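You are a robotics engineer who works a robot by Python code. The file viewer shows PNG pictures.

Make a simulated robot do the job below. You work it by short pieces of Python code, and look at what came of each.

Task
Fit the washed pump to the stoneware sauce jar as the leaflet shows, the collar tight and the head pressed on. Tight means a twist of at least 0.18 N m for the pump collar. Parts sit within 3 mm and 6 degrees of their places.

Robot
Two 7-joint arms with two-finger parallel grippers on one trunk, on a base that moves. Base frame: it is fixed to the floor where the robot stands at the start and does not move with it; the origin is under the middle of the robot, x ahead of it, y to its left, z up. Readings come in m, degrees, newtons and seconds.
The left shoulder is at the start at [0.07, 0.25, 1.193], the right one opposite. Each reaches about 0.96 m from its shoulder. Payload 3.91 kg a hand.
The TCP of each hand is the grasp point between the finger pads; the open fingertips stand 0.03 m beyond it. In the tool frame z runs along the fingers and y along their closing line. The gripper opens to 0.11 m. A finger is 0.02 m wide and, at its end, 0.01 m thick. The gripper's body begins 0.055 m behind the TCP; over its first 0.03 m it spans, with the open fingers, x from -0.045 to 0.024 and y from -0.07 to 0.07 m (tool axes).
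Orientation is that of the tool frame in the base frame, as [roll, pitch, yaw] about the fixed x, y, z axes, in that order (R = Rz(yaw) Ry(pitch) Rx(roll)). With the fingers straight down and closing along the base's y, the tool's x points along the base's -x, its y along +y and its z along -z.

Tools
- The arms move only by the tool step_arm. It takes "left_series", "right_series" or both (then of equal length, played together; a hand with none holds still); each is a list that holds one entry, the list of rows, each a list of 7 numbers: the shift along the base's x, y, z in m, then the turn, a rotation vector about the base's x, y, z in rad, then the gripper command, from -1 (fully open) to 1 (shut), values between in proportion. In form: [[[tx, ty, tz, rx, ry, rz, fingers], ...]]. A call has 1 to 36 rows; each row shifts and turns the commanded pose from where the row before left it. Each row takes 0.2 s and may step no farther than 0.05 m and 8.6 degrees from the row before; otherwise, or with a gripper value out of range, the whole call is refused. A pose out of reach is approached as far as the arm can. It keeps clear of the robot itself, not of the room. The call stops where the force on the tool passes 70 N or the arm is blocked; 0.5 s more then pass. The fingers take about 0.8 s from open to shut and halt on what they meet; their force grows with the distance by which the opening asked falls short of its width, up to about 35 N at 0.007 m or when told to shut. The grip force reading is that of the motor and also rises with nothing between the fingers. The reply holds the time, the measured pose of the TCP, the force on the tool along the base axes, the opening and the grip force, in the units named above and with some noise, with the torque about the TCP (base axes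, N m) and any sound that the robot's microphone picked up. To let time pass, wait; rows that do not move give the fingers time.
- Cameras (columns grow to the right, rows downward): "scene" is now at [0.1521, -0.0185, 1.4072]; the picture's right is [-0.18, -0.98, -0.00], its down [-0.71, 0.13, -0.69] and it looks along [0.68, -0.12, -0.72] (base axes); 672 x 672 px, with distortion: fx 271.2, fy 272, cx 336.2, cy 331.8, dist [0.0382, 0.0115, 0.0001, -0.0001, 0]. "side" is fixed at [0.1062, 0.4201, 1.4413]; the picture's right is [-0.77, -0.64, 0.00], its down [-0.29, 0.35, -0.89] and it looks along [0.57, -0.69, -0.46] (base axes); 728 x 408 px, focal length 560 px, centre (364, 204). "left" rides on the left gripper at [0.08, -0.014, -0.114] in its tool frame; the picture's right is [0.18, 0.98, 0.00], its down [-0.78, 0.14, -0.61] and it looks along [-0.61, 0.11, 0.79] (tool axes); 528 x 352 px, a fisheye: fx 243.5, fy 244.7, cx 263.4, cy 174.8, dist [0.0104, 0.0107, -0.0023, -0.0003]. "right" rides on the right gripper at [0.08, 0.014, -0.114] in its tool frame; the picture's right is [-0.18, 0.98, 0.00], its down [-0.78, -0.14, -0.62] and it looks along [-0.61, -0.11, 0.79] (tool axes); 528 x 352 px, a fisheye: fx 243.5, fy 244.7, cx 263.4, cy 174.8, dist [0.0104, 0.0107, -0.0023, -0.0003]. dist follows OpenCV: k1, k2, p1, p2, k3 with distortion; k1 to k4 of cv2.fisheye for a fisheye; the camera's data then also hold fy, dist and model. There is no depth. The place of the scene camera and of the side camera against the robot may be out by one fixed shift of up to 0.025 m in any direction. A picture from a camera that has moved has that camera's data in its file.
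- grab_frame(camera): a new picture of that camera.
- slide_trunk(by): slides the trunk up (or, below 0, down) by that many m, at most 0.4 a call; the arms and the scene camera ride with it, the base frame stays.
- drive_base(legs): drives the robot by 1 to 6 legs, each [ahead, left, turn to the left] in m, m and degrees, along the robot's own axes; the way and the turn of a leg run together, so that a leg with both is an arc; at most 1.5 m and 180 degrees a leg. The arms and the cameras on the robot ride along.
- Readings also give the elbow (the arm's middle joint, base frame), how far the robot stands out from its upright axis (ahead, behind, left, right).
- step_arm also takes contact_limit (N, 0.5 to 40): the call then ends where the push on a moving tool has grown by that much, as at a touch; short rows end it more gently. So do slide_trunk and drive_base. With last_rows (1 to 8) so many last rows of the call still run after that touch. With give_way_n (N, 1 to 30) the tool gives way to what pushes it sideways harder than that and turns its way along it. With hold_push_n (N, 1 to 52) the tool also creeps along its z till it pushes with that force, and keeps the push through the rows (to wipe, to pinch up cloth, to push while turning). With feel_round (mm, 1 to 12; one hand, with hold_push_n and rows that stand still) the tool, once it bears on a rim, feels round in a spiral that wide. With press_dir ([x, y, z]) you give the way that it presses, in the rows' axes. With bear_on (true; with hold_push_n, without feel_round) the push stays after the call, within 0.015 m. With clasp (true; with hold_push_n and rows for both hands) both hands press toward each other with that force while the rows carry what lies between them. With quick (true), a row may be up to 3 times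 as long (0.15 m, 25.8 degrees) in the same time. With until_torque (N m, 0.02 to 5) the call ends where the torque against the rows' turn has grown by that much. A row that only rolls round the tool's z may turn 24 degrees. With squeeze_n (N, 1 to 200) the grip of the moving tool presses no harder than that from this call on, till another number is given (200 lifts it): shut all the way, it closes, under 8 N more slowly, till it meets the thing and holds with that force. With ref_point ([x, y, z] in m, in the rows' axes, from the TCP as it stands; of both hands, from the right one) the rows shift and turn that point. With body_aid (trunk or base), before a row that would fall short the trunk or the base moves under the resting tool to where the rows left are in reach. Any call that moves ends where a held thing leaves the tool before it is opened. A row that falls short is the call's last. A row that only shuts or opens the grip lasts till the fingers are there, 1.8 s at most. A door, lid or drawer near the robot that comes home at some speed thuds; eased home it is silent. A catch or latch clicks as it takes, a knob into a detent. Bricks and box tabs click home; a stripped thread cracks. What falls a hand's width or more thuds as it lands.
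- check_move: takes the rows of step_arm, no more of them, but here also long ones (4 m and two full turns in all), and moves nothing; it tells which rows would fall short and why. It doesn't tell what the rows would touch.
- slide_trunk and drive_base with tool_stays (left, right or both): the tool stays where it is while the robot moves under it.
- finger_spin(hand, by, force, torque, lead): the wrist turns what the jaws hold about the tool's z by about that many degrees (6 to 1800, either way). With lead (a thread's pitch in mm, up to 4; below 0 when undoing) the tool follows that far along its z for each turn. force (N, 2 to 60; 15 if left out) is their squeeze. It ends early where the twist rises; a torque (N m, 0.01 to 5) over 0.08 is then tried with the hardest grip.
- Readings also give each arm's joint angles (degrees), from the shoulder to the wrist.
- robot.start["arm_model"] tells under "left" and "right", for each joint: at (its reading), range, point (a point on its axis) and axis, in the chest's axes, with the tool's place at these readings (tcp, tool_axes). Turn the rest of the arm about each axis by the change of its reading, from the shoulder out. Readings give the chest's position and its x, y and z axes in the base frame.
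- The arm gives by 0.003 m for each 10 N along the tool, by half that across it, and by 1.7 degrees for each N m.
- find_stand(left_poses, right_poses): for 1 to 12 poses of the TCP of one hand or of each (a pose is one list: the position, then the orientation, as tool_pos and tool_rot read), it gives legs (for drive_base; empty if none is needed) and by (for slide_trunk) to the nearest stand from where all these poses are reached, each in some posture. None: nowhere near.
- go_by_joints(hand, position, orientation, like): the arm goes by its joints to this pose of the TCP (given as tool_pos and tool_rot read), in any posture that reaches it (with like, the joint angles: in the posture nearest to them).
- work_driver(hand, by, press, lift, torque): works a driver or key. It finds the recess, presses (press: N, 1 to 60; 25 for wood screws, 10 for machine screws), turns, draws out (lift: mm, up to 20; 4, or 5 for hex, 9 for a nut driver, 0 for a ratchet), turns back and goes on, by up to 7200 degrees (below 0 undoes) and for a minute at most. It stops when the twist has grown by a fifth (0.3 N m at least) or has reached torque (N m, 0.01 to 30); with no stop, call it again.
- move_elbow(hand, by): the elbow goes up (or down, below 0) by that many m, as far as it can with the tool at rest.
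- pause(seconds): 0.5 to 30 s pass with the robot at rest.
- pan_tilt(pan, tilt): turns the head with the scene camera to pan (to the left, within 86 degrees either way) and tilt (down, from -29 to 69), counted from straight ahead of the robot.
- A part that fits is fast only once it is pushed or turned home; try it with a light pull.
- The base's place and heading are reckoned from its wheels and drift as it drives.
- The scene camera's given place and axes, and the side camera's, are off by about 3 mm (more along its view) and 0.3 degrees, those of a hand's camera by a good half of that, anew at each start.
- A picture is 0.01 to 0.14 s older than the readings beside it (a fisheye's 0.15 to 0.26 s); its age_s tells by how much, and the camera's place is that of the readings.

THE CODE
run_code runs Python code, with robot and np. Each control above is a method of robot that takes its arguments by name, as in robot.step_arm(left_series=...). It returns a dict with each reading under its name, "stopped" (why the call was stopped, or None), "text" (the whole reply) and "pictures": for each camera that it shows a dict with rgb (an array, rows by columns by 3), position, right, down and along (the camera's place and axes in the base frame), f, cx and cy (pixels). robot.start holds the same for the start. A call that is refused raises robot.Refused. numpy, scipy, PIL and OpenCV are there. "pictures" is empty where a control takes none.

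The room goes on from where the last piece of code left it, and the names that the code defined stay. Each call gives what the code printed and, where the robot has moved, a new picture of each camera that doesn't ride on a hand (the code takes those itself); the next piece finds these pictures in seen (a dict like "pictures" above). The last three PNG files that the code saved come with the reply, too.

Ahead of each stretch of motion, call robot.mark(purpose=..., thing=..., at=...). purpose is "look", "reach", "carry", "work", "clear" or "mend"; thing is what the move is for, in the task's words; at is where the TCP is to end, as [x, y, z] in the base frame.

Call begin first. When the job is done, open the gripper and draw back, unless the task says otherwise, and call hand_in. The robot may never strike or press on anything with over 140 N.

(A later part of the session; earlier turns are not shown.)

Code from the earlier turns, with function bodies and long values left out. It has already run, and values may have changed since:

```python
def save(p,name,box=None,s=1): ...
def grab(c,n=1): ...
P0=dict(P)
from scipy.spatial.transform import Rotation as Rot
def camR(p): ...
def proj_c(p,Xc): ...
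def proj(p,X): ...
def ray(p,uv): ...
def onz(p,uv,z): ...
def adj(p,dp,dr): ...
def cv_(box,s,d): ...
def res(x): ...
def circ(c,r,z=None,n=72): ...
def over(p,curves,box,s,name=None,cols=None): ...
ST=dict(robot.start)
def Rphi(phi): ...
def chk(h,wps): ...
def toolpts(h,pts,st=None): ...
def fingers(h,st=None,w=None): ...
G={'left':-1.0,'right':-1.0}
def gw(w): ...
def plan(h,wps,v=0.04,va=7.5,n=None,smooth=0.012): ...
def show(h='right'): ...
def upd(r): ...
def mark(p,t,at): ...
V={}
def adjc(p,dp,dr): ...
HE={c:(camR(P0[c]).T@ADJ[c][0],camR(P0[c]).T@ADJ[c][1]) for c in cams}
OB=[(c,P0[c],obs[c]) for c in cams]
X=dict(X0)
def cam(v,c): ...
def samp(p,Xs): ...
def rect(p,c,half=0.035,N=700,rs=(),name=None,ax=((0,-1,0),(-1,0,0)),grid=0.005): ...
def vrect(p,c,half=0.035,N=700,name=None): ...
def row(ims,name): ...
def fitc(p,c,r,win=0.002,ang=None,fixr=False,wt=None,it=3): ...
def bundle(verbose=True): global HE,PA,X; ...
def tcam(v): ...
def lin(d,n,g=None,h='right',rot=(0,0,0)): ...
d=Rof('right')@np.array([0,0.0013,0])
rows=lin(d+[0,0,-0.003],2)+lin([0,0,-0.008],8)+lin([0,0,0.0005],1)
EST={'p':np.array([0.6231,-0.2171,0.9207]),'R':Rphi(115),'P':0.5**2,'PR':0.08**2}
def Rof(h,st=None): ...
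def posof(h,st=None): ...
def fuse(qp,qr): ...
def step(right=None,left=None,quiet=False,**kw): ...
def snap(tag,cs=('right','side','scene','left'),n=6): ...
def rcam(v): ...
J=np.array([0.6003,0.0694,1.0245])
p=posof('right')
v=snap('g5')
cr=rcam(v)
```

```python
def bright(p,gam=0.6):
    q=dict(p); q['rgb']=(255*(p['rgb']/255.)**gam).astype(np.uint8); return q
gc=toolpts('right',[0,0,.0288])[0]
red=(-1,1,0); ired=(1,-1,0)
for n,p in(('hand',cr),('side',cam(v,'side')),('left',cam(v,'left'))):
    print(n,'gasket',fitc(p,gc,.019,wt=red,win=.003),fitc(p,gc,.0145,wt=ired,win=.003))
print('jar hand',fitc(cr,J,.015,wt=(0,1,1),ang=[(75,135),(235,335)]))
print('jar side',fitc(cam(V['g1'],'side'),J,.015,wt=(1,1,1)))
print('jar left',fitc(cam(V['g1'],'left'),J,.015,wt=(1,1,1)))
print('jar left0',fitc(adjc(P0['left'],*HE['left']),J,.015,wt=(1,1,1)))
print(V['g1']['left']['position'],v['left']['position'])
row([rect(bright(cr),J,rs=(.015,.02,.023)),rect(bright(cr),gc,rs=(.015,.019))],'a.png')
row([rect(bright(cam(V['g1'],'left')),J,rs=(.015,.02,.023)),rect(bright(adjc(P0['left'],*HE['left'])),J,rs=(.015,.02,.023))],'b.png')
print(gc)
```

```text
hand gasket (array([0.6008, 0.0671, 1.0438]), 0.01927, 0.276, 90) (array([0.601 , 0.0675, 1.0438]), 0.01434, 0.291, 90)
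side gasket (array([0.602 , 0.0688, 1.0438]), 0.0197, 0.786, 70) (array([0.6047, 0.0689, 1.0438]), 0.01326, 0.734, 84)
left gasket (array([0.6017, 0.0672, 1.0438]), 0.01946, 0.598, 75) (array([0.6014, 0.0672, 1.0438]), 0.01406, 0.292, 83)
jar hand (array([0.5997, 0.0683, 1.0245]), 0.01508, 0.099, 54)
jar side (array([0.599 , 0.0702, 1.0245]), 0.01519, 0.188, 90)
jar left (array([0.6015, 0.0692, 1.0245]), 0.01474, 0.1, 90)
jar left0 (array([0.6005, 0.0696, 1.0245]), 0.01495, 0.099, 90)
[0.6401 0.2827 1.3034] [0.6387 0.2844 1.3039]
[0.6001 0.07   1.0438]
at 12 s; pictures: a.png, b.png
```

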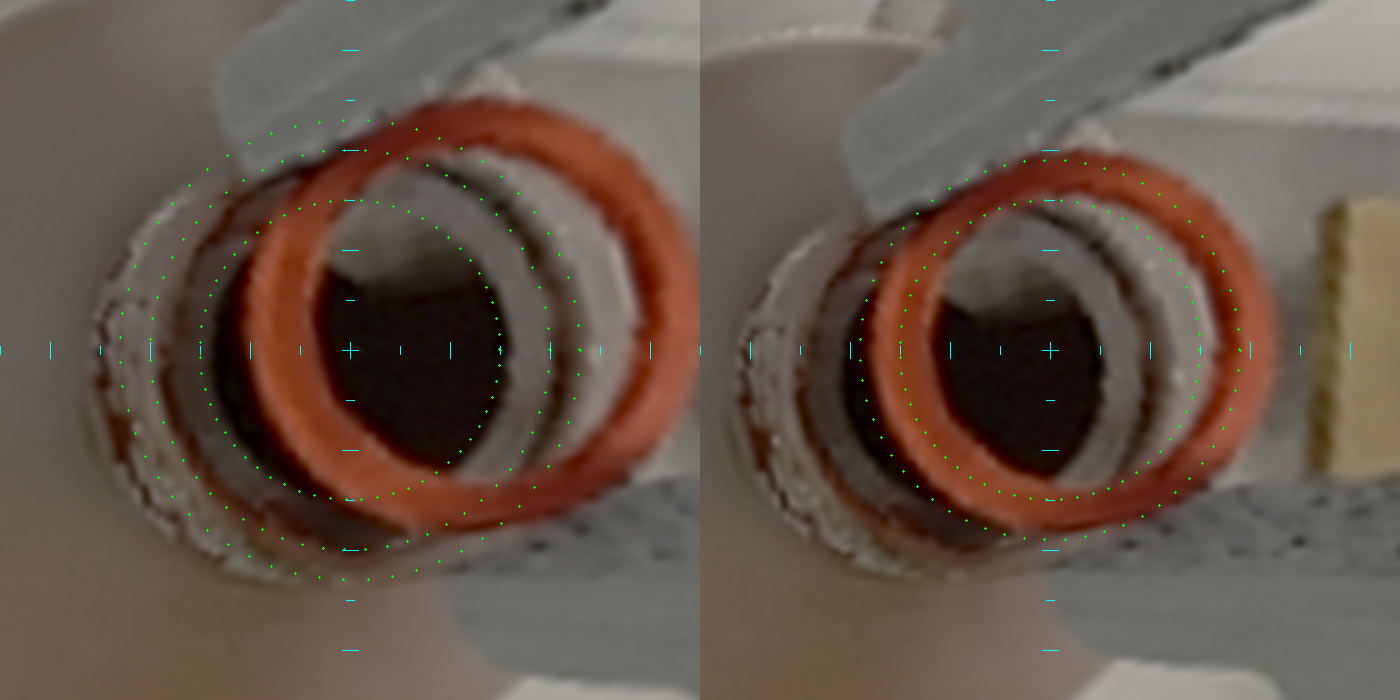

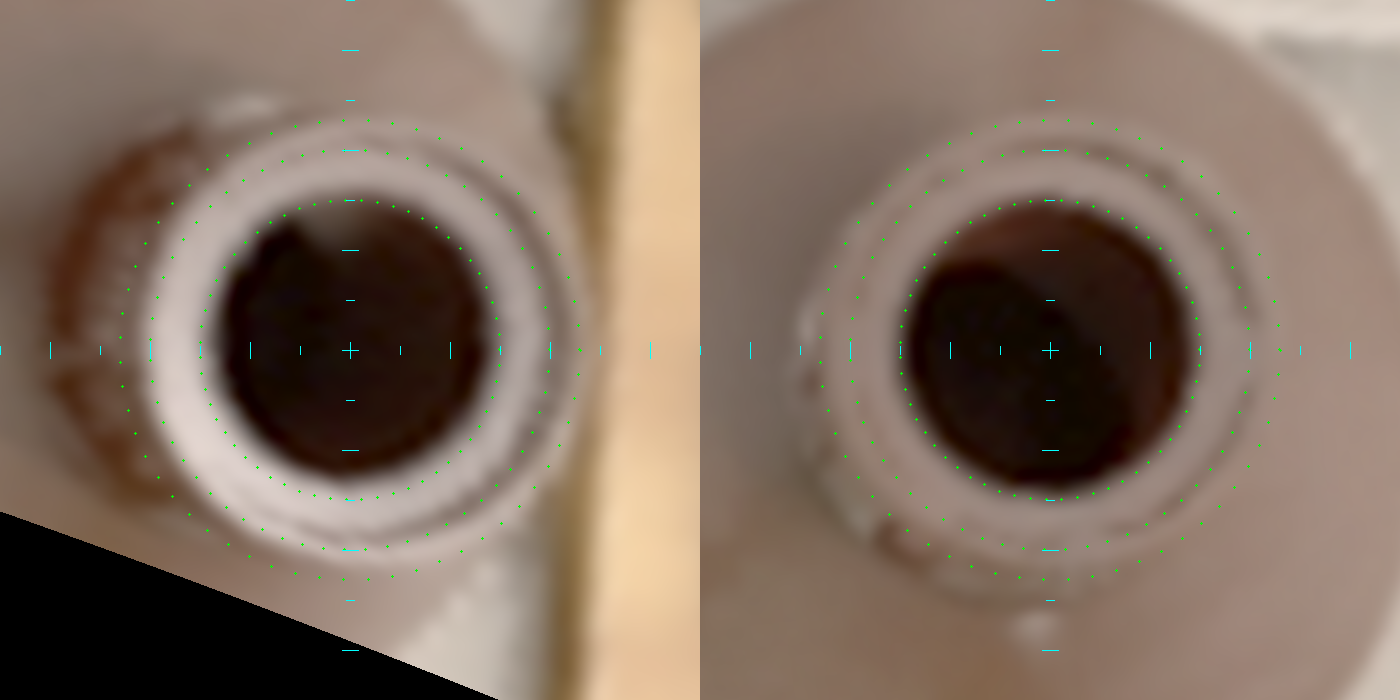

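```python
rows=lin([-0.0012,0.001,-0.012],3)+lin([0,0,-0.009],9)+lin([0,0,0.0003],1)
step(rows,contact_limit=2.5,last_rows=1)
v=snap('g6'); cr=rcam(v)
gc=toolpts('right',[0,0,.0288])[0]
print(fitc(cr,gc,.019,wt=red,win=.003),fitc(cr,gc,.0145,wt=ired,win=.003))
row([rect(bright(cr),J,rs=(.015,.02,.023)),over(cam(v,'side'),[],(205,225,290,310),8)],'a.png')
```

```text
t 15.1 stop: None | {'tool_pos': [0.599, 0.0701, 1.0552], 'tool_rot': [180.0, 0.5, 115.1], 'force': [-0.5, -0.2, -0.1], 'torque': [-0.04, 0.0, 0.0], 'gripper_width': 0.0373, 'grip_force': 4.2, 'joint angles': [96.4, 6.7, -90.5, 79.9, -84.3, 91.6, -41.8], 'elbow': [0.4664, -0.2782, 1.2379], 'mean force': [0.04, 0.1, 0.05]}
    right joints allow a turn about the tool's z of : [240.0, -130.0]
    a touch in row 11; it went on from row 13 : 
    est [0.599  0.0701 1.0552] [180.     0.28 115.06]
(array([0.5999, 0.0673, 1.0264]), 0.01965, 0.227, 90) (array([0.6003, 0.0669, 1.0264]), 0.01481, 0.159, 90)
at 15 s; pictures: scene, side, a.png
```

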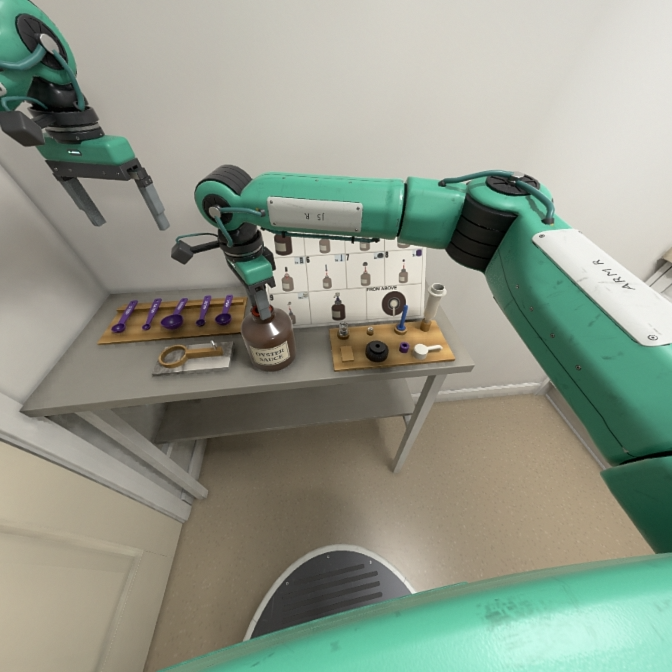

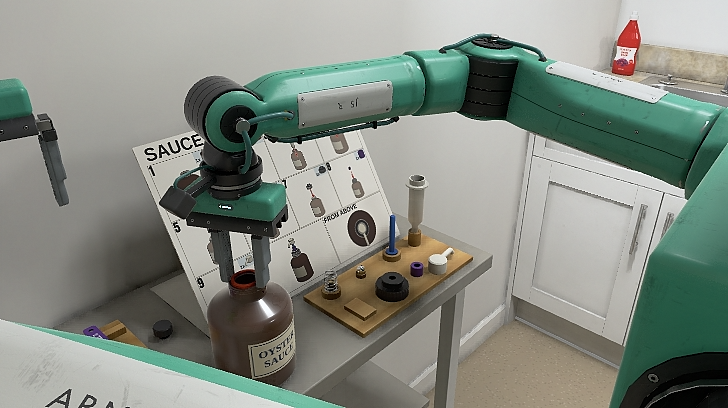

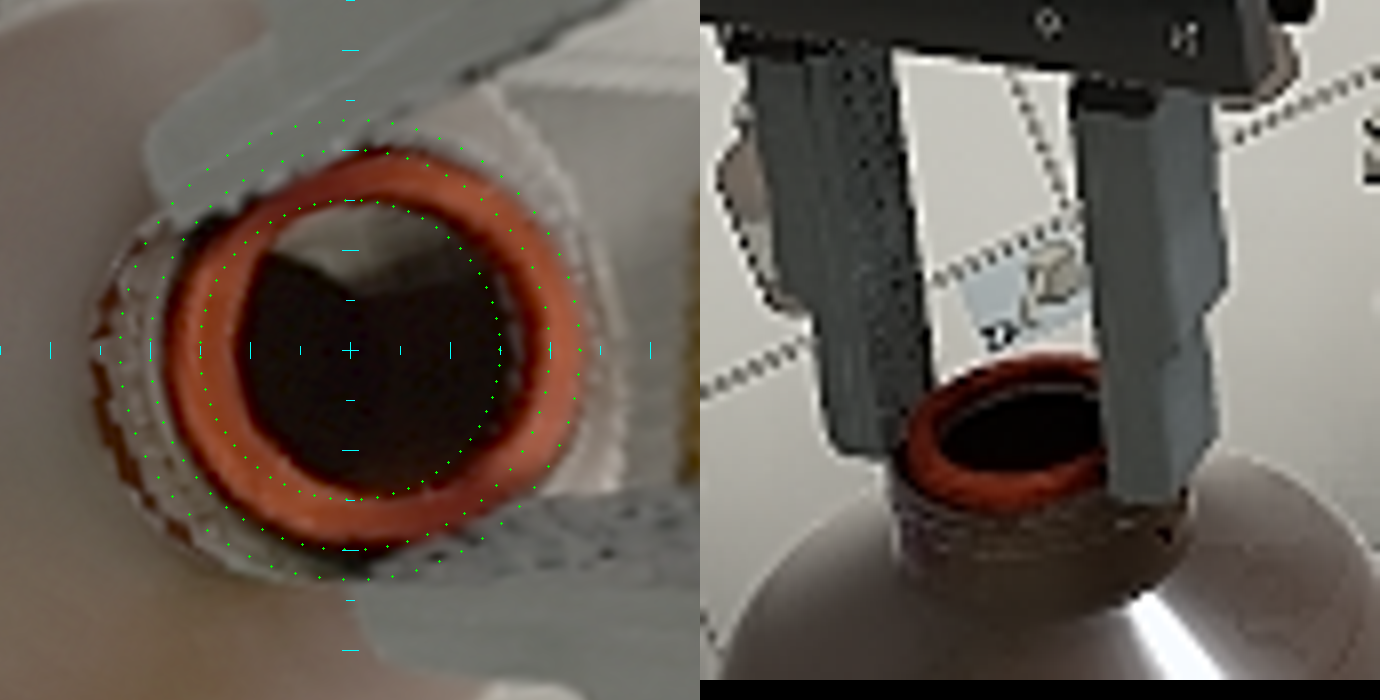

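```python
mark('clear','gasket',posof('right'))
step(lin([0,0,0],1,g=gw(0.052)))
v=snap('g7'); cr=rcam(v)
gz=np.array([0.5995,0.068,1.0245])
print(fitc(cr,gz,.019,wt=red,win=.003),fitc(cr,gz,.0145,wt=ired,win=.003))
row([rect(bright(cr),gz,rs=(.015,.02,.023)),over(cam(v,'side'),[],(205,225,290,310),8)],'a.png')
save(v['left'],'b.png',(45,0,125,60),10)
cs=adjc(P0['side'],*HE['side'])
row([vrect(cs,X['barrel']*[1,1,0]+[0,0,.96],half=.085,N=850),vrect(cs,X['barrel'],half=.03,N=600)],'c.png')
```

```text
t 15.7 stop: None | {'tool_pos': [0.5991, 0.0706, 1.0551], 'tool_rot': [-179.9, 0.5, 115.1], 'force': [-0.5, 0.4, -0.3], 'torque': [0.0, 0.01, -0.04], 'gripper_width': 0.052, 'grip_force': 0.1, 'joint angles': [96.4, 6.6, -90.5, 79.8, -84.3, 91.7, -41.9], 'elbow': [0.4679, -0.2759, 1.2354], 'mean force': [0.07, -0.17, 0.42]}
    left_mean force : [0.13, -0.06, -0.03]
    right_mean force : [0.07, -0.17, 0.42]
    right joints allow a turn about the tool's z of : [240.0, -130.0]
    est [0.599  0.0704 1.0551] [-179.97    0.35  115.07]
(array([0.6002, 0.0668, 1.0245]), 0.01949, 0.149, 90) (array([0.6004, 0.0664, 1.0245]), 0.01476, 0.158, 90)
at 16 s; pictures: scene, side, a.png, b.png, c.png
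```

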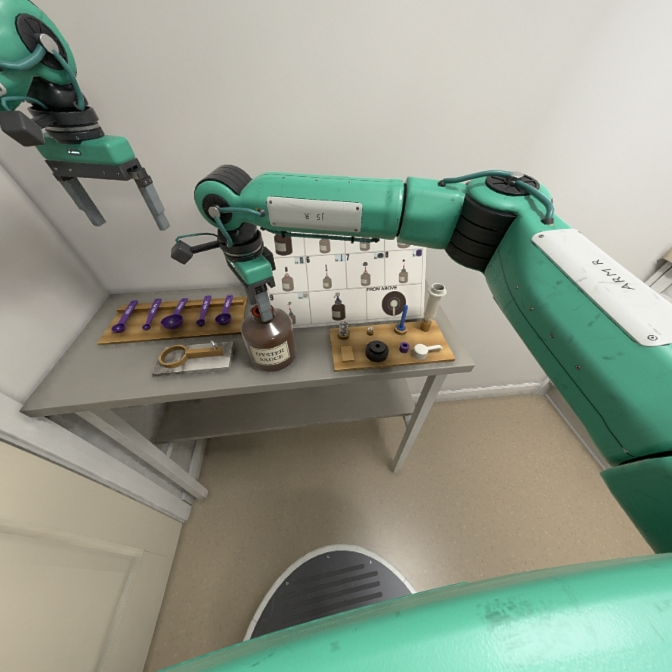

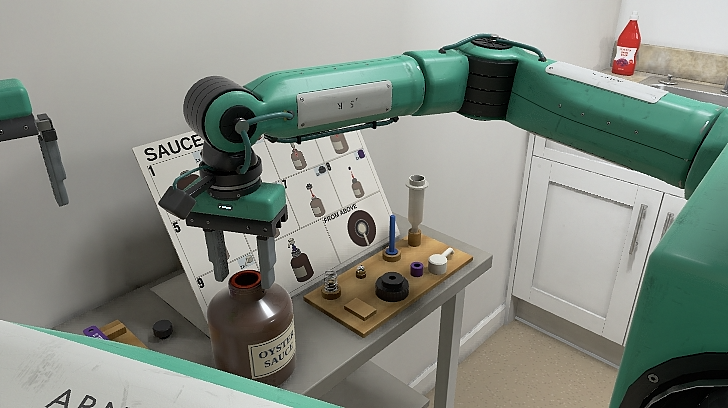

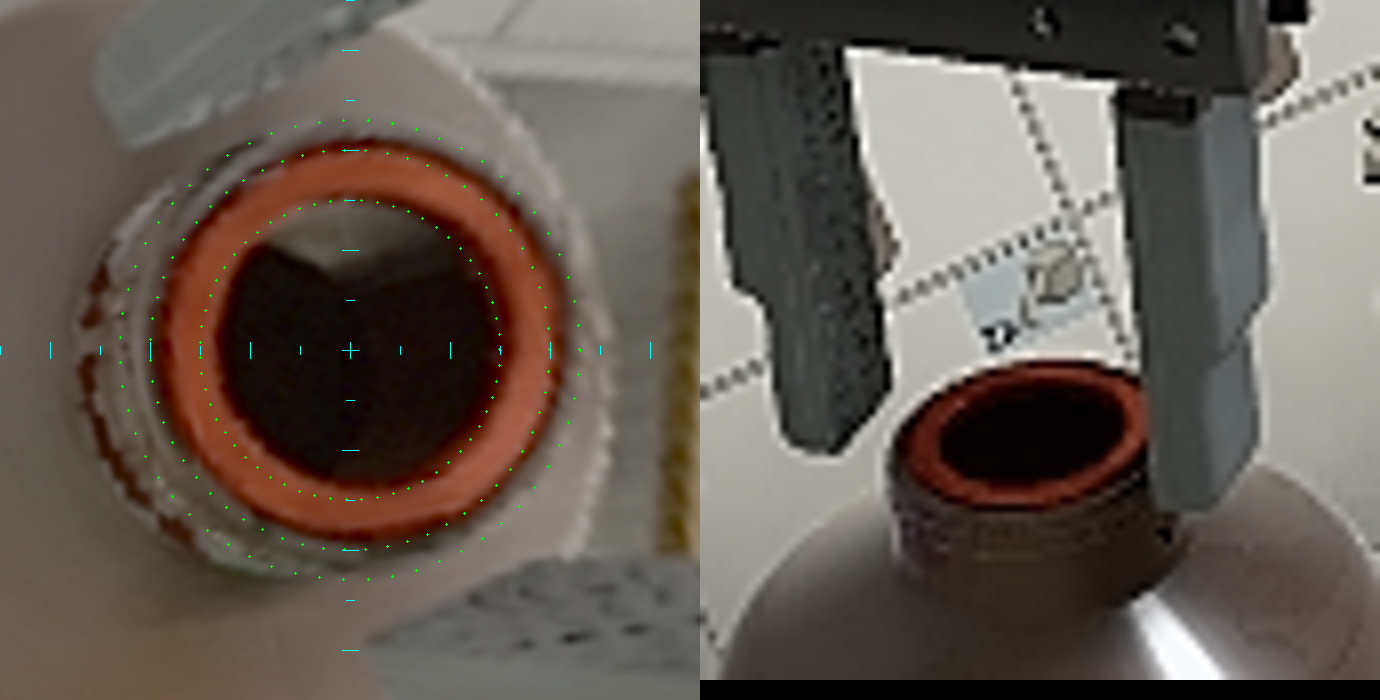

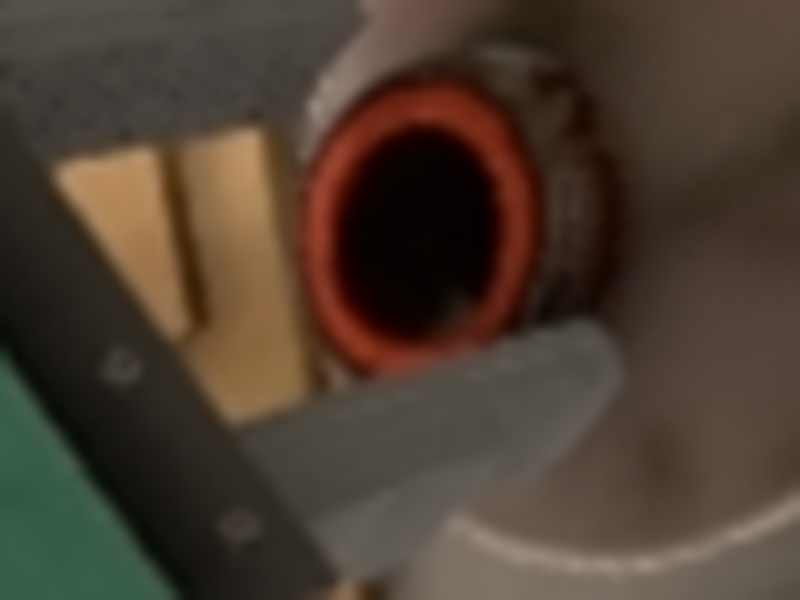

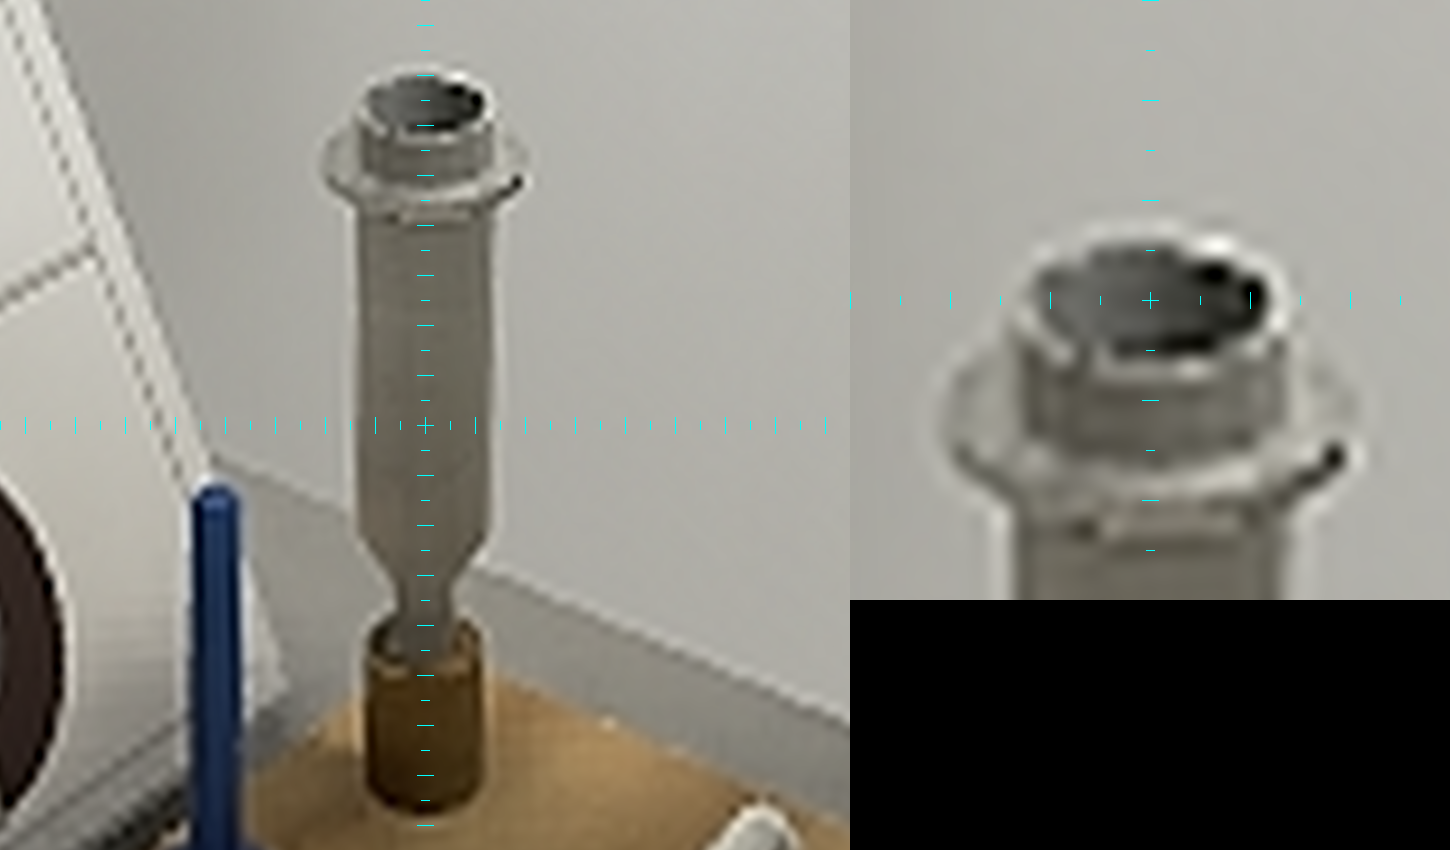

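```python
B=X['barrel']; p=posof('right')
mark('reach','pump barrel',(B[0],B[1],1.046))
rows=plan('right',[(p+[0,-0.005,0.03],),((B[0],B[1]+0.03,1.095),150,gw(0.046)),((B[0],B[1],1.068),150)])
step(rows)
v=snap('b1',('right','side','scene')); cr=rcam(v)
print(fitc(cr,B,.012,wt=(1,1,1),win=.003))
row([rect(cr,B,rs=(.012,.0135)),rect(cr,B-[0,0,.011],rs=(.0135,.0205))],'a.png')
save(cr,'b.png',s=3)
```

```text
t 19.2 stop: None | {'tool_pos': [0.6094, -0.3231, 1.0696], 'tool_rot': [179.8, -0.1, 149.8], 'force': [0.8, 0.2, -0.3], 'torque': [0.02, -0.01, 0.0], 'gripper_width': 0.0461, 'grip_force': 0.1, 'joint angles': [95.1, 53.5, -86.8, 96.3, -86.2, 96.5, -106.7], 'elbow': [0.3255, -0.5587, 1.2168], 'mean force': [0.07, -0.17, 0.42]}
    right joints allow a turn about the tool's z of : [280.0, -60.0]
    est [ 0.6096 -0.3235  1.069 ] [179.95  -0.03 149.95]
(array([ 0.6105, -0.3251,  1.0243]), 0.01247, 0.148, 89)
at 19 s; pictures: scene, side, a.png, b.png
```

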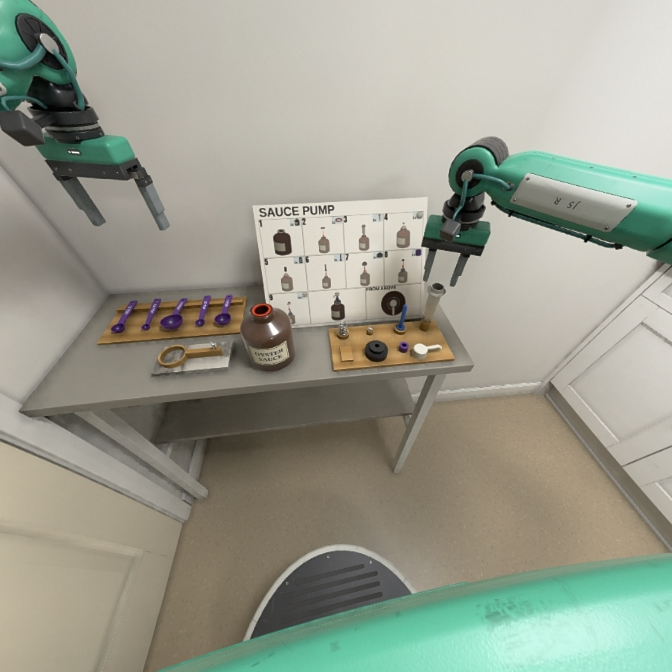

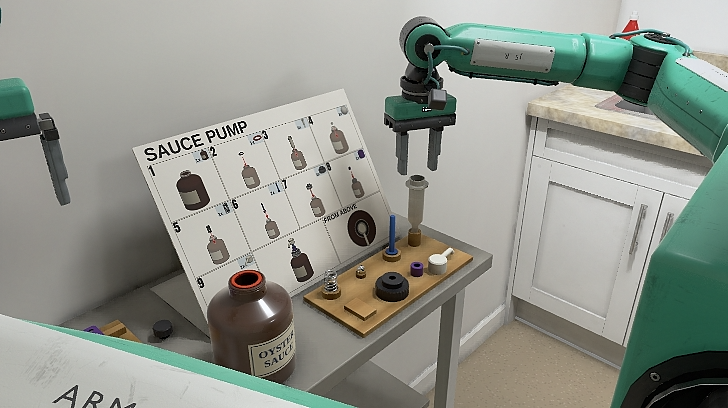

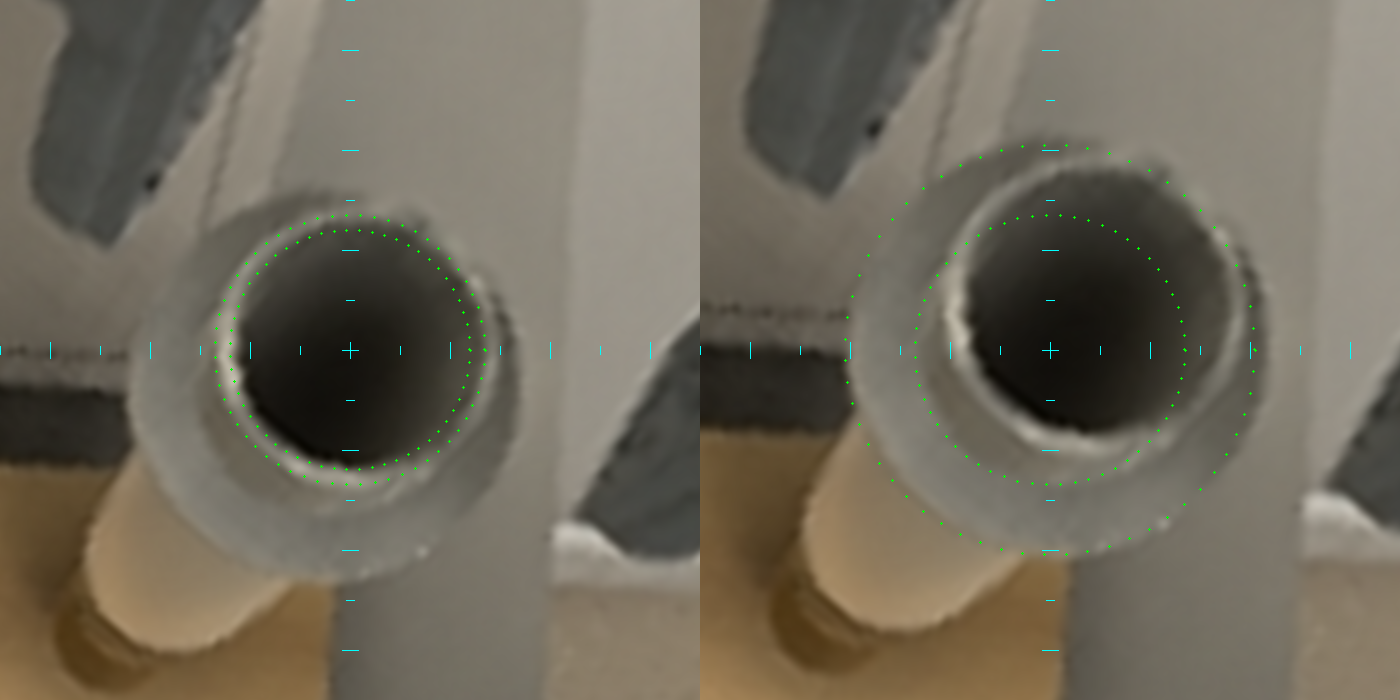

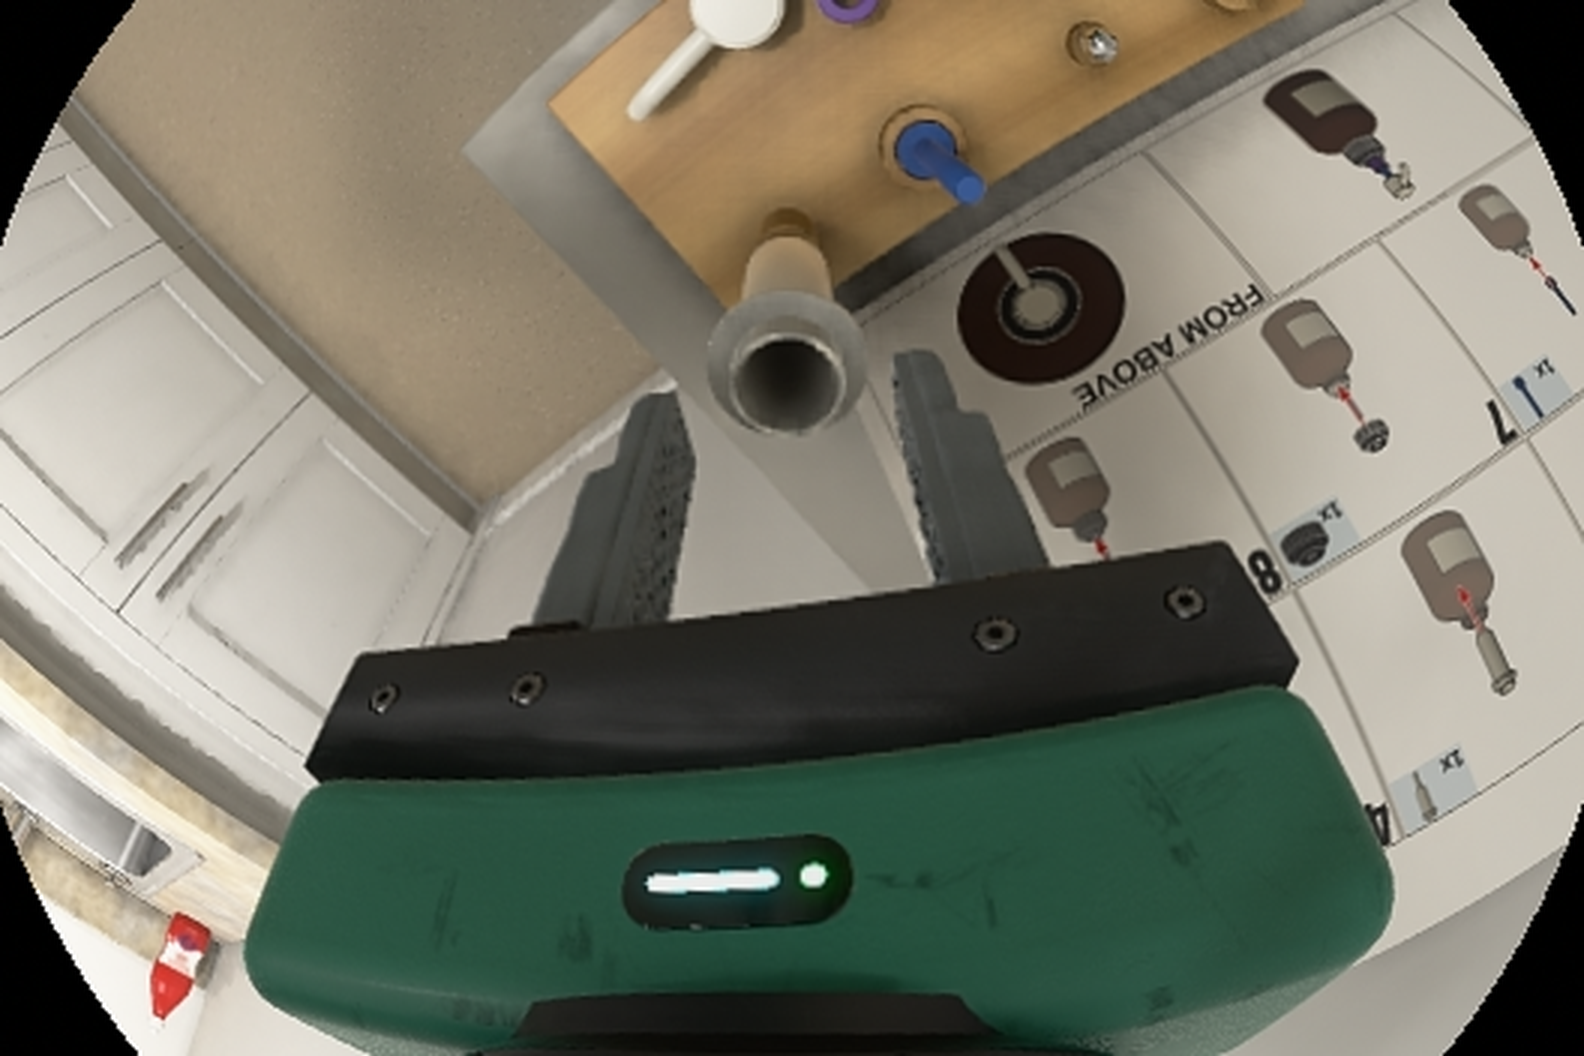

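```python
rows=plan('right',[((0.6104,-0.3250,1.0458),150)],v=0.012)
step(rows+lin([0,0,0],1,g=1),squeeze_n=15)
v=snap('b2',('right','side','scene')); cr=rcam(v)
print(fitc(cr,B,.012,wt=(1,1,1),win=.003))
row([rect(cr,B,rs=(.012,.0135)),vrect(cam(v,'side'),B*[1,1,0]+[0,0,.97],half=.09,N=700)],'a.png')
```

```text
t 21.7 stop: None | {'tool_pos': [0.6116, -0.324, 1.0459], 'tool_rot': [180.0, 0.3, 149.8], 'force': [-0.4, -0.1, 0.3], 'torque': [0.0, -0.03, -0.02], 'gripper_width': 0.0276, 'grip_force': 13.6, 'joint angles': [93.3, 53.8, -88.3, 96.6, -88.0, 93.9, -106.9], 'elbow': [0.3222, -0.5602, 1.21], 'mean force': [0.07, -0.17, 0.42]}
    right joints allow a turn about the tool's z of : [280.0, -60.0]
    est [ 0.6109 -0.3246  1.0458] [-180.      0.07  149.95]
(array([ 0.6101, -0.3247,  1.0243]), 0.01256, 0.436, 84)
at 22 s; pictures: scene, side, a.png
```

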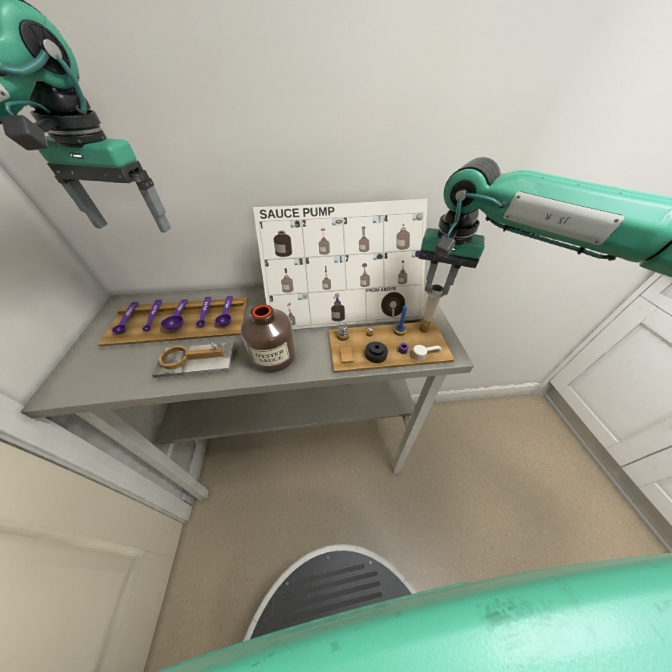

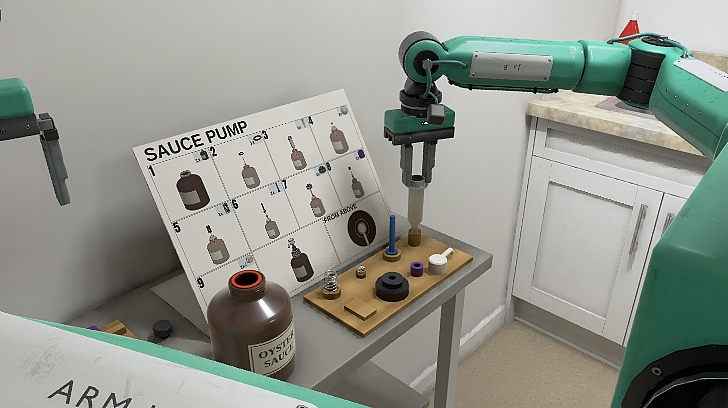

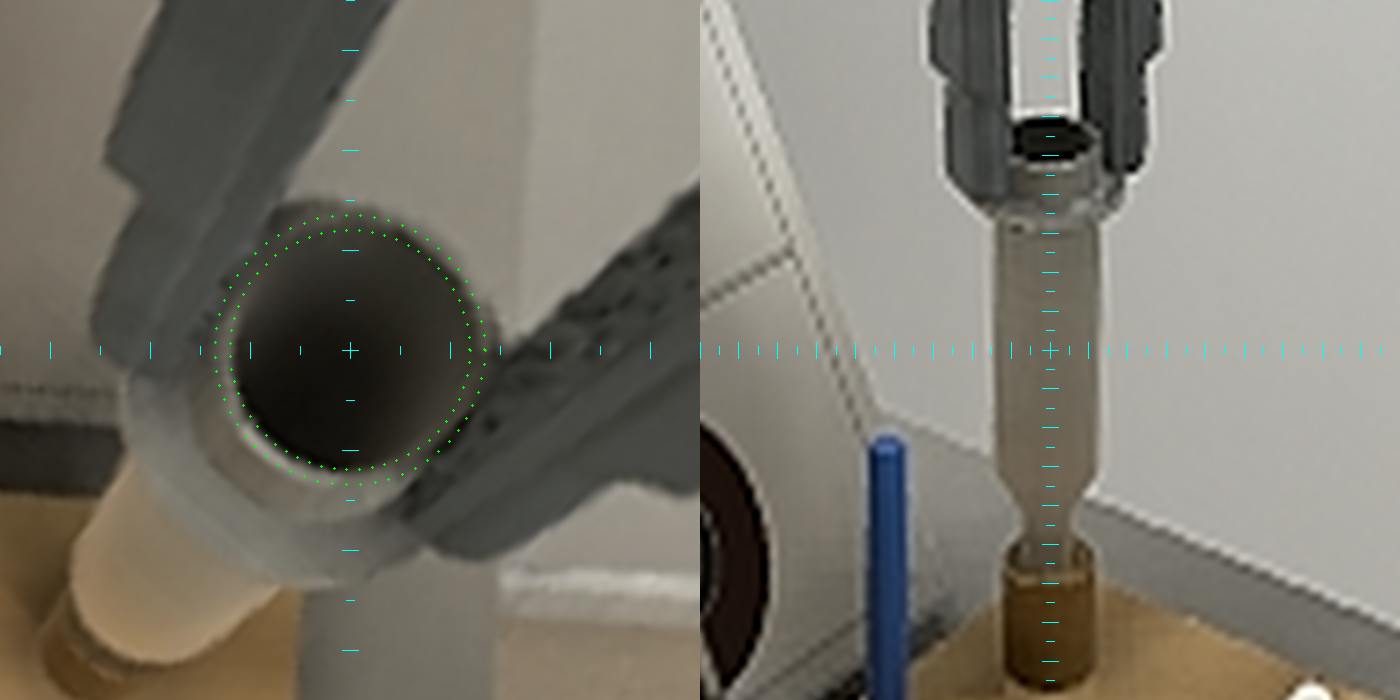

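```python
print(ST['chest position'],ST['trunk travel left (down, up)'],ST['left_elbow'])
p=posof('right'); J=np.array([0.6000,0.0680,1.0245])
mark('carry','pump barrel',(J[0],J[1],1.06))
rows=plan('right',[(p+[0,0,0.125],),((0.606,-0.22,1.208),),((J[0],J[1]-0.02,1.208),),((J[0],J[1],1.198),150)])
print(robot.check_move(right_series=[rows])['text'])
step(rows)
v=snap('b3'); cr=rcam(v)
c=J*[1,1,0]+[0,0,1.1]
row([vrect(cam(v,'side'),c,half=.1,N=700),vrect(cam(v,'scene'),c,half=.1,N=700),vrect(cam(v,'left'),c,half=.1,N=700)],'a.png')
over(cr,[circ(J,.0195),circ(J,.0145)],(150,0,380,180),5,'b.png')
print(fitc(cr,J,.0195,wt=red,win=.003))
```

```text
[0.0052, -0.0003, 1.1958] [-0.628, 0.312] [0.4021, 0.455, 1.2846]
every row is in reach
t 22.8 stop: stopped in row 4 (right hand): the held thing left the tool; the commanded pose is now the measured one | {'tool_pos': [0.6087, -0.321, 1.1548], 'tool_rot': [-180.0, -0.3, 149.8], 'force': [-0.2, 0.0, 0.6], 'torque': [0.0, 0.02, -0.01], 'gripper_width': 0.0167, 'grip_force': 0.0, 'joint angles': [101.1, 51.6, -83.3, 93.1, -82.0, 104.8, -106.8], 'elbow': [0.3301, -0.5506, 1.2468], 'mean force': [0.07, -0.17, 0.42]}
    right joints allow a turn about the tool's z of : [280.0, -60.0]
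    stopped in row 4 (right hand) : the held thing left the tool; the commanded pose is now the measured one
    est [ 0.6087 -0.321   1.1548] [180.    -0.12 149.92]
numpy/_core/fromnumeric.py:3860: RuntimeWarning: Mean of empty slice.
  return _methods._mean(a, axis=axis, dtype=dtype,
numpy/_core/_methods.py:144: RuntimeWarning: invalid value encountered in scalar divide
  ret = ret.dtype.type(ret / rcount)
(array([0.6   , 0.068 , 1.0245]), 0.0195, nan, 0)
at 23 s; pictures: scene, side, b.png
```

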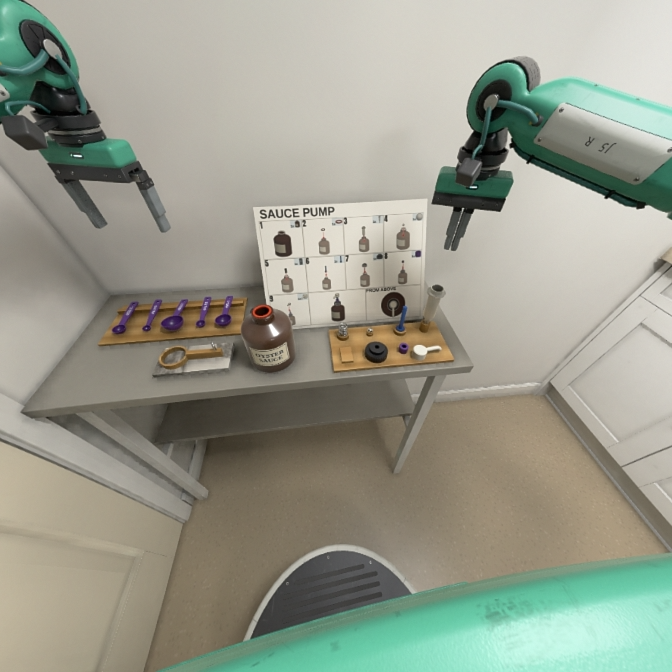

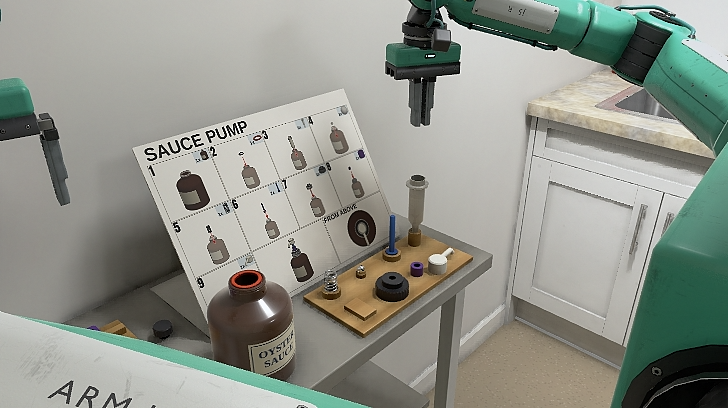

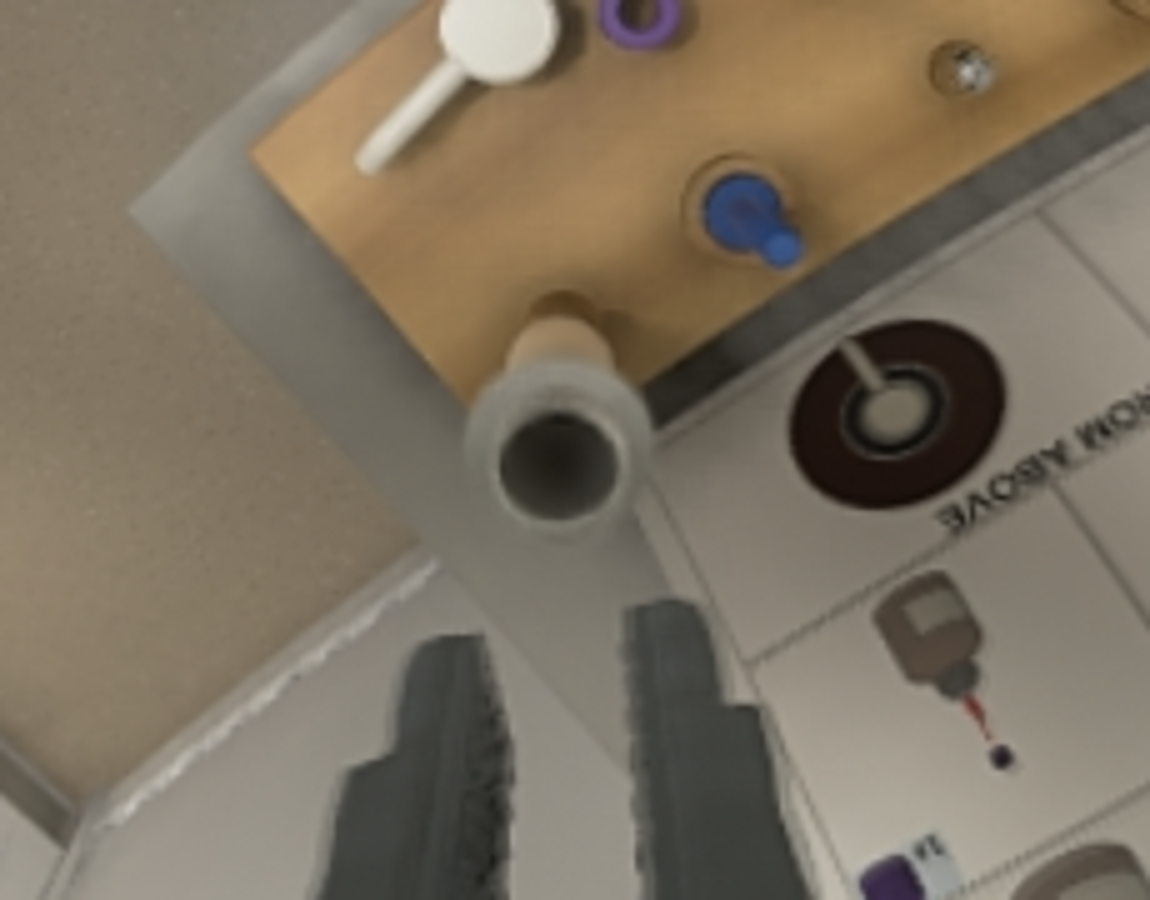

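```python
for k in ('b1','b2','b3'): 
    print(k,fitc(cam(V[k],'side'),B,.012,wt=(1,1,1),win=.003))
print(fitc(cr,B,.012,wt=(1,1,1),win=.003))
row([vrect(cam(V[k],'side'),B*[1,1,0]+[0,0,.96],half=.085,N=800).crop((200,0,600,800)) for k in('b1','b2','b3')],'a.png')
row([vrect(cam(V[k],'scene'),B*[1,1,0]+[0,0,.96],half=.085,N=800).crop((200,0,600,800)) for k in('b1','b2','b3')],'b.png')
d=np.abs(V['b1']['side']['rgb'].astype(int)-V['b3']['side']['rgb']).clip(0,80)*3
save(d,'c.png',(290,160,490,345),5)
```

```text
b1 (array([ 0.6102, -0.3241,  1.0243]), 0.01246, 0.294, 90)
b2 (array([ 0.6096, -0.3229,  1.0243]), 0.0115, 0.519, 90)
b3 (array([ 0.6092, -0.3245,  1.0243]), 0.01229, 0.292, 90)
(array([ 0.6104, -0.3249,  1.0243]), 0.0122, 0.156, 90)
at 23 s; pictures: a.png, b.png, c.png
```

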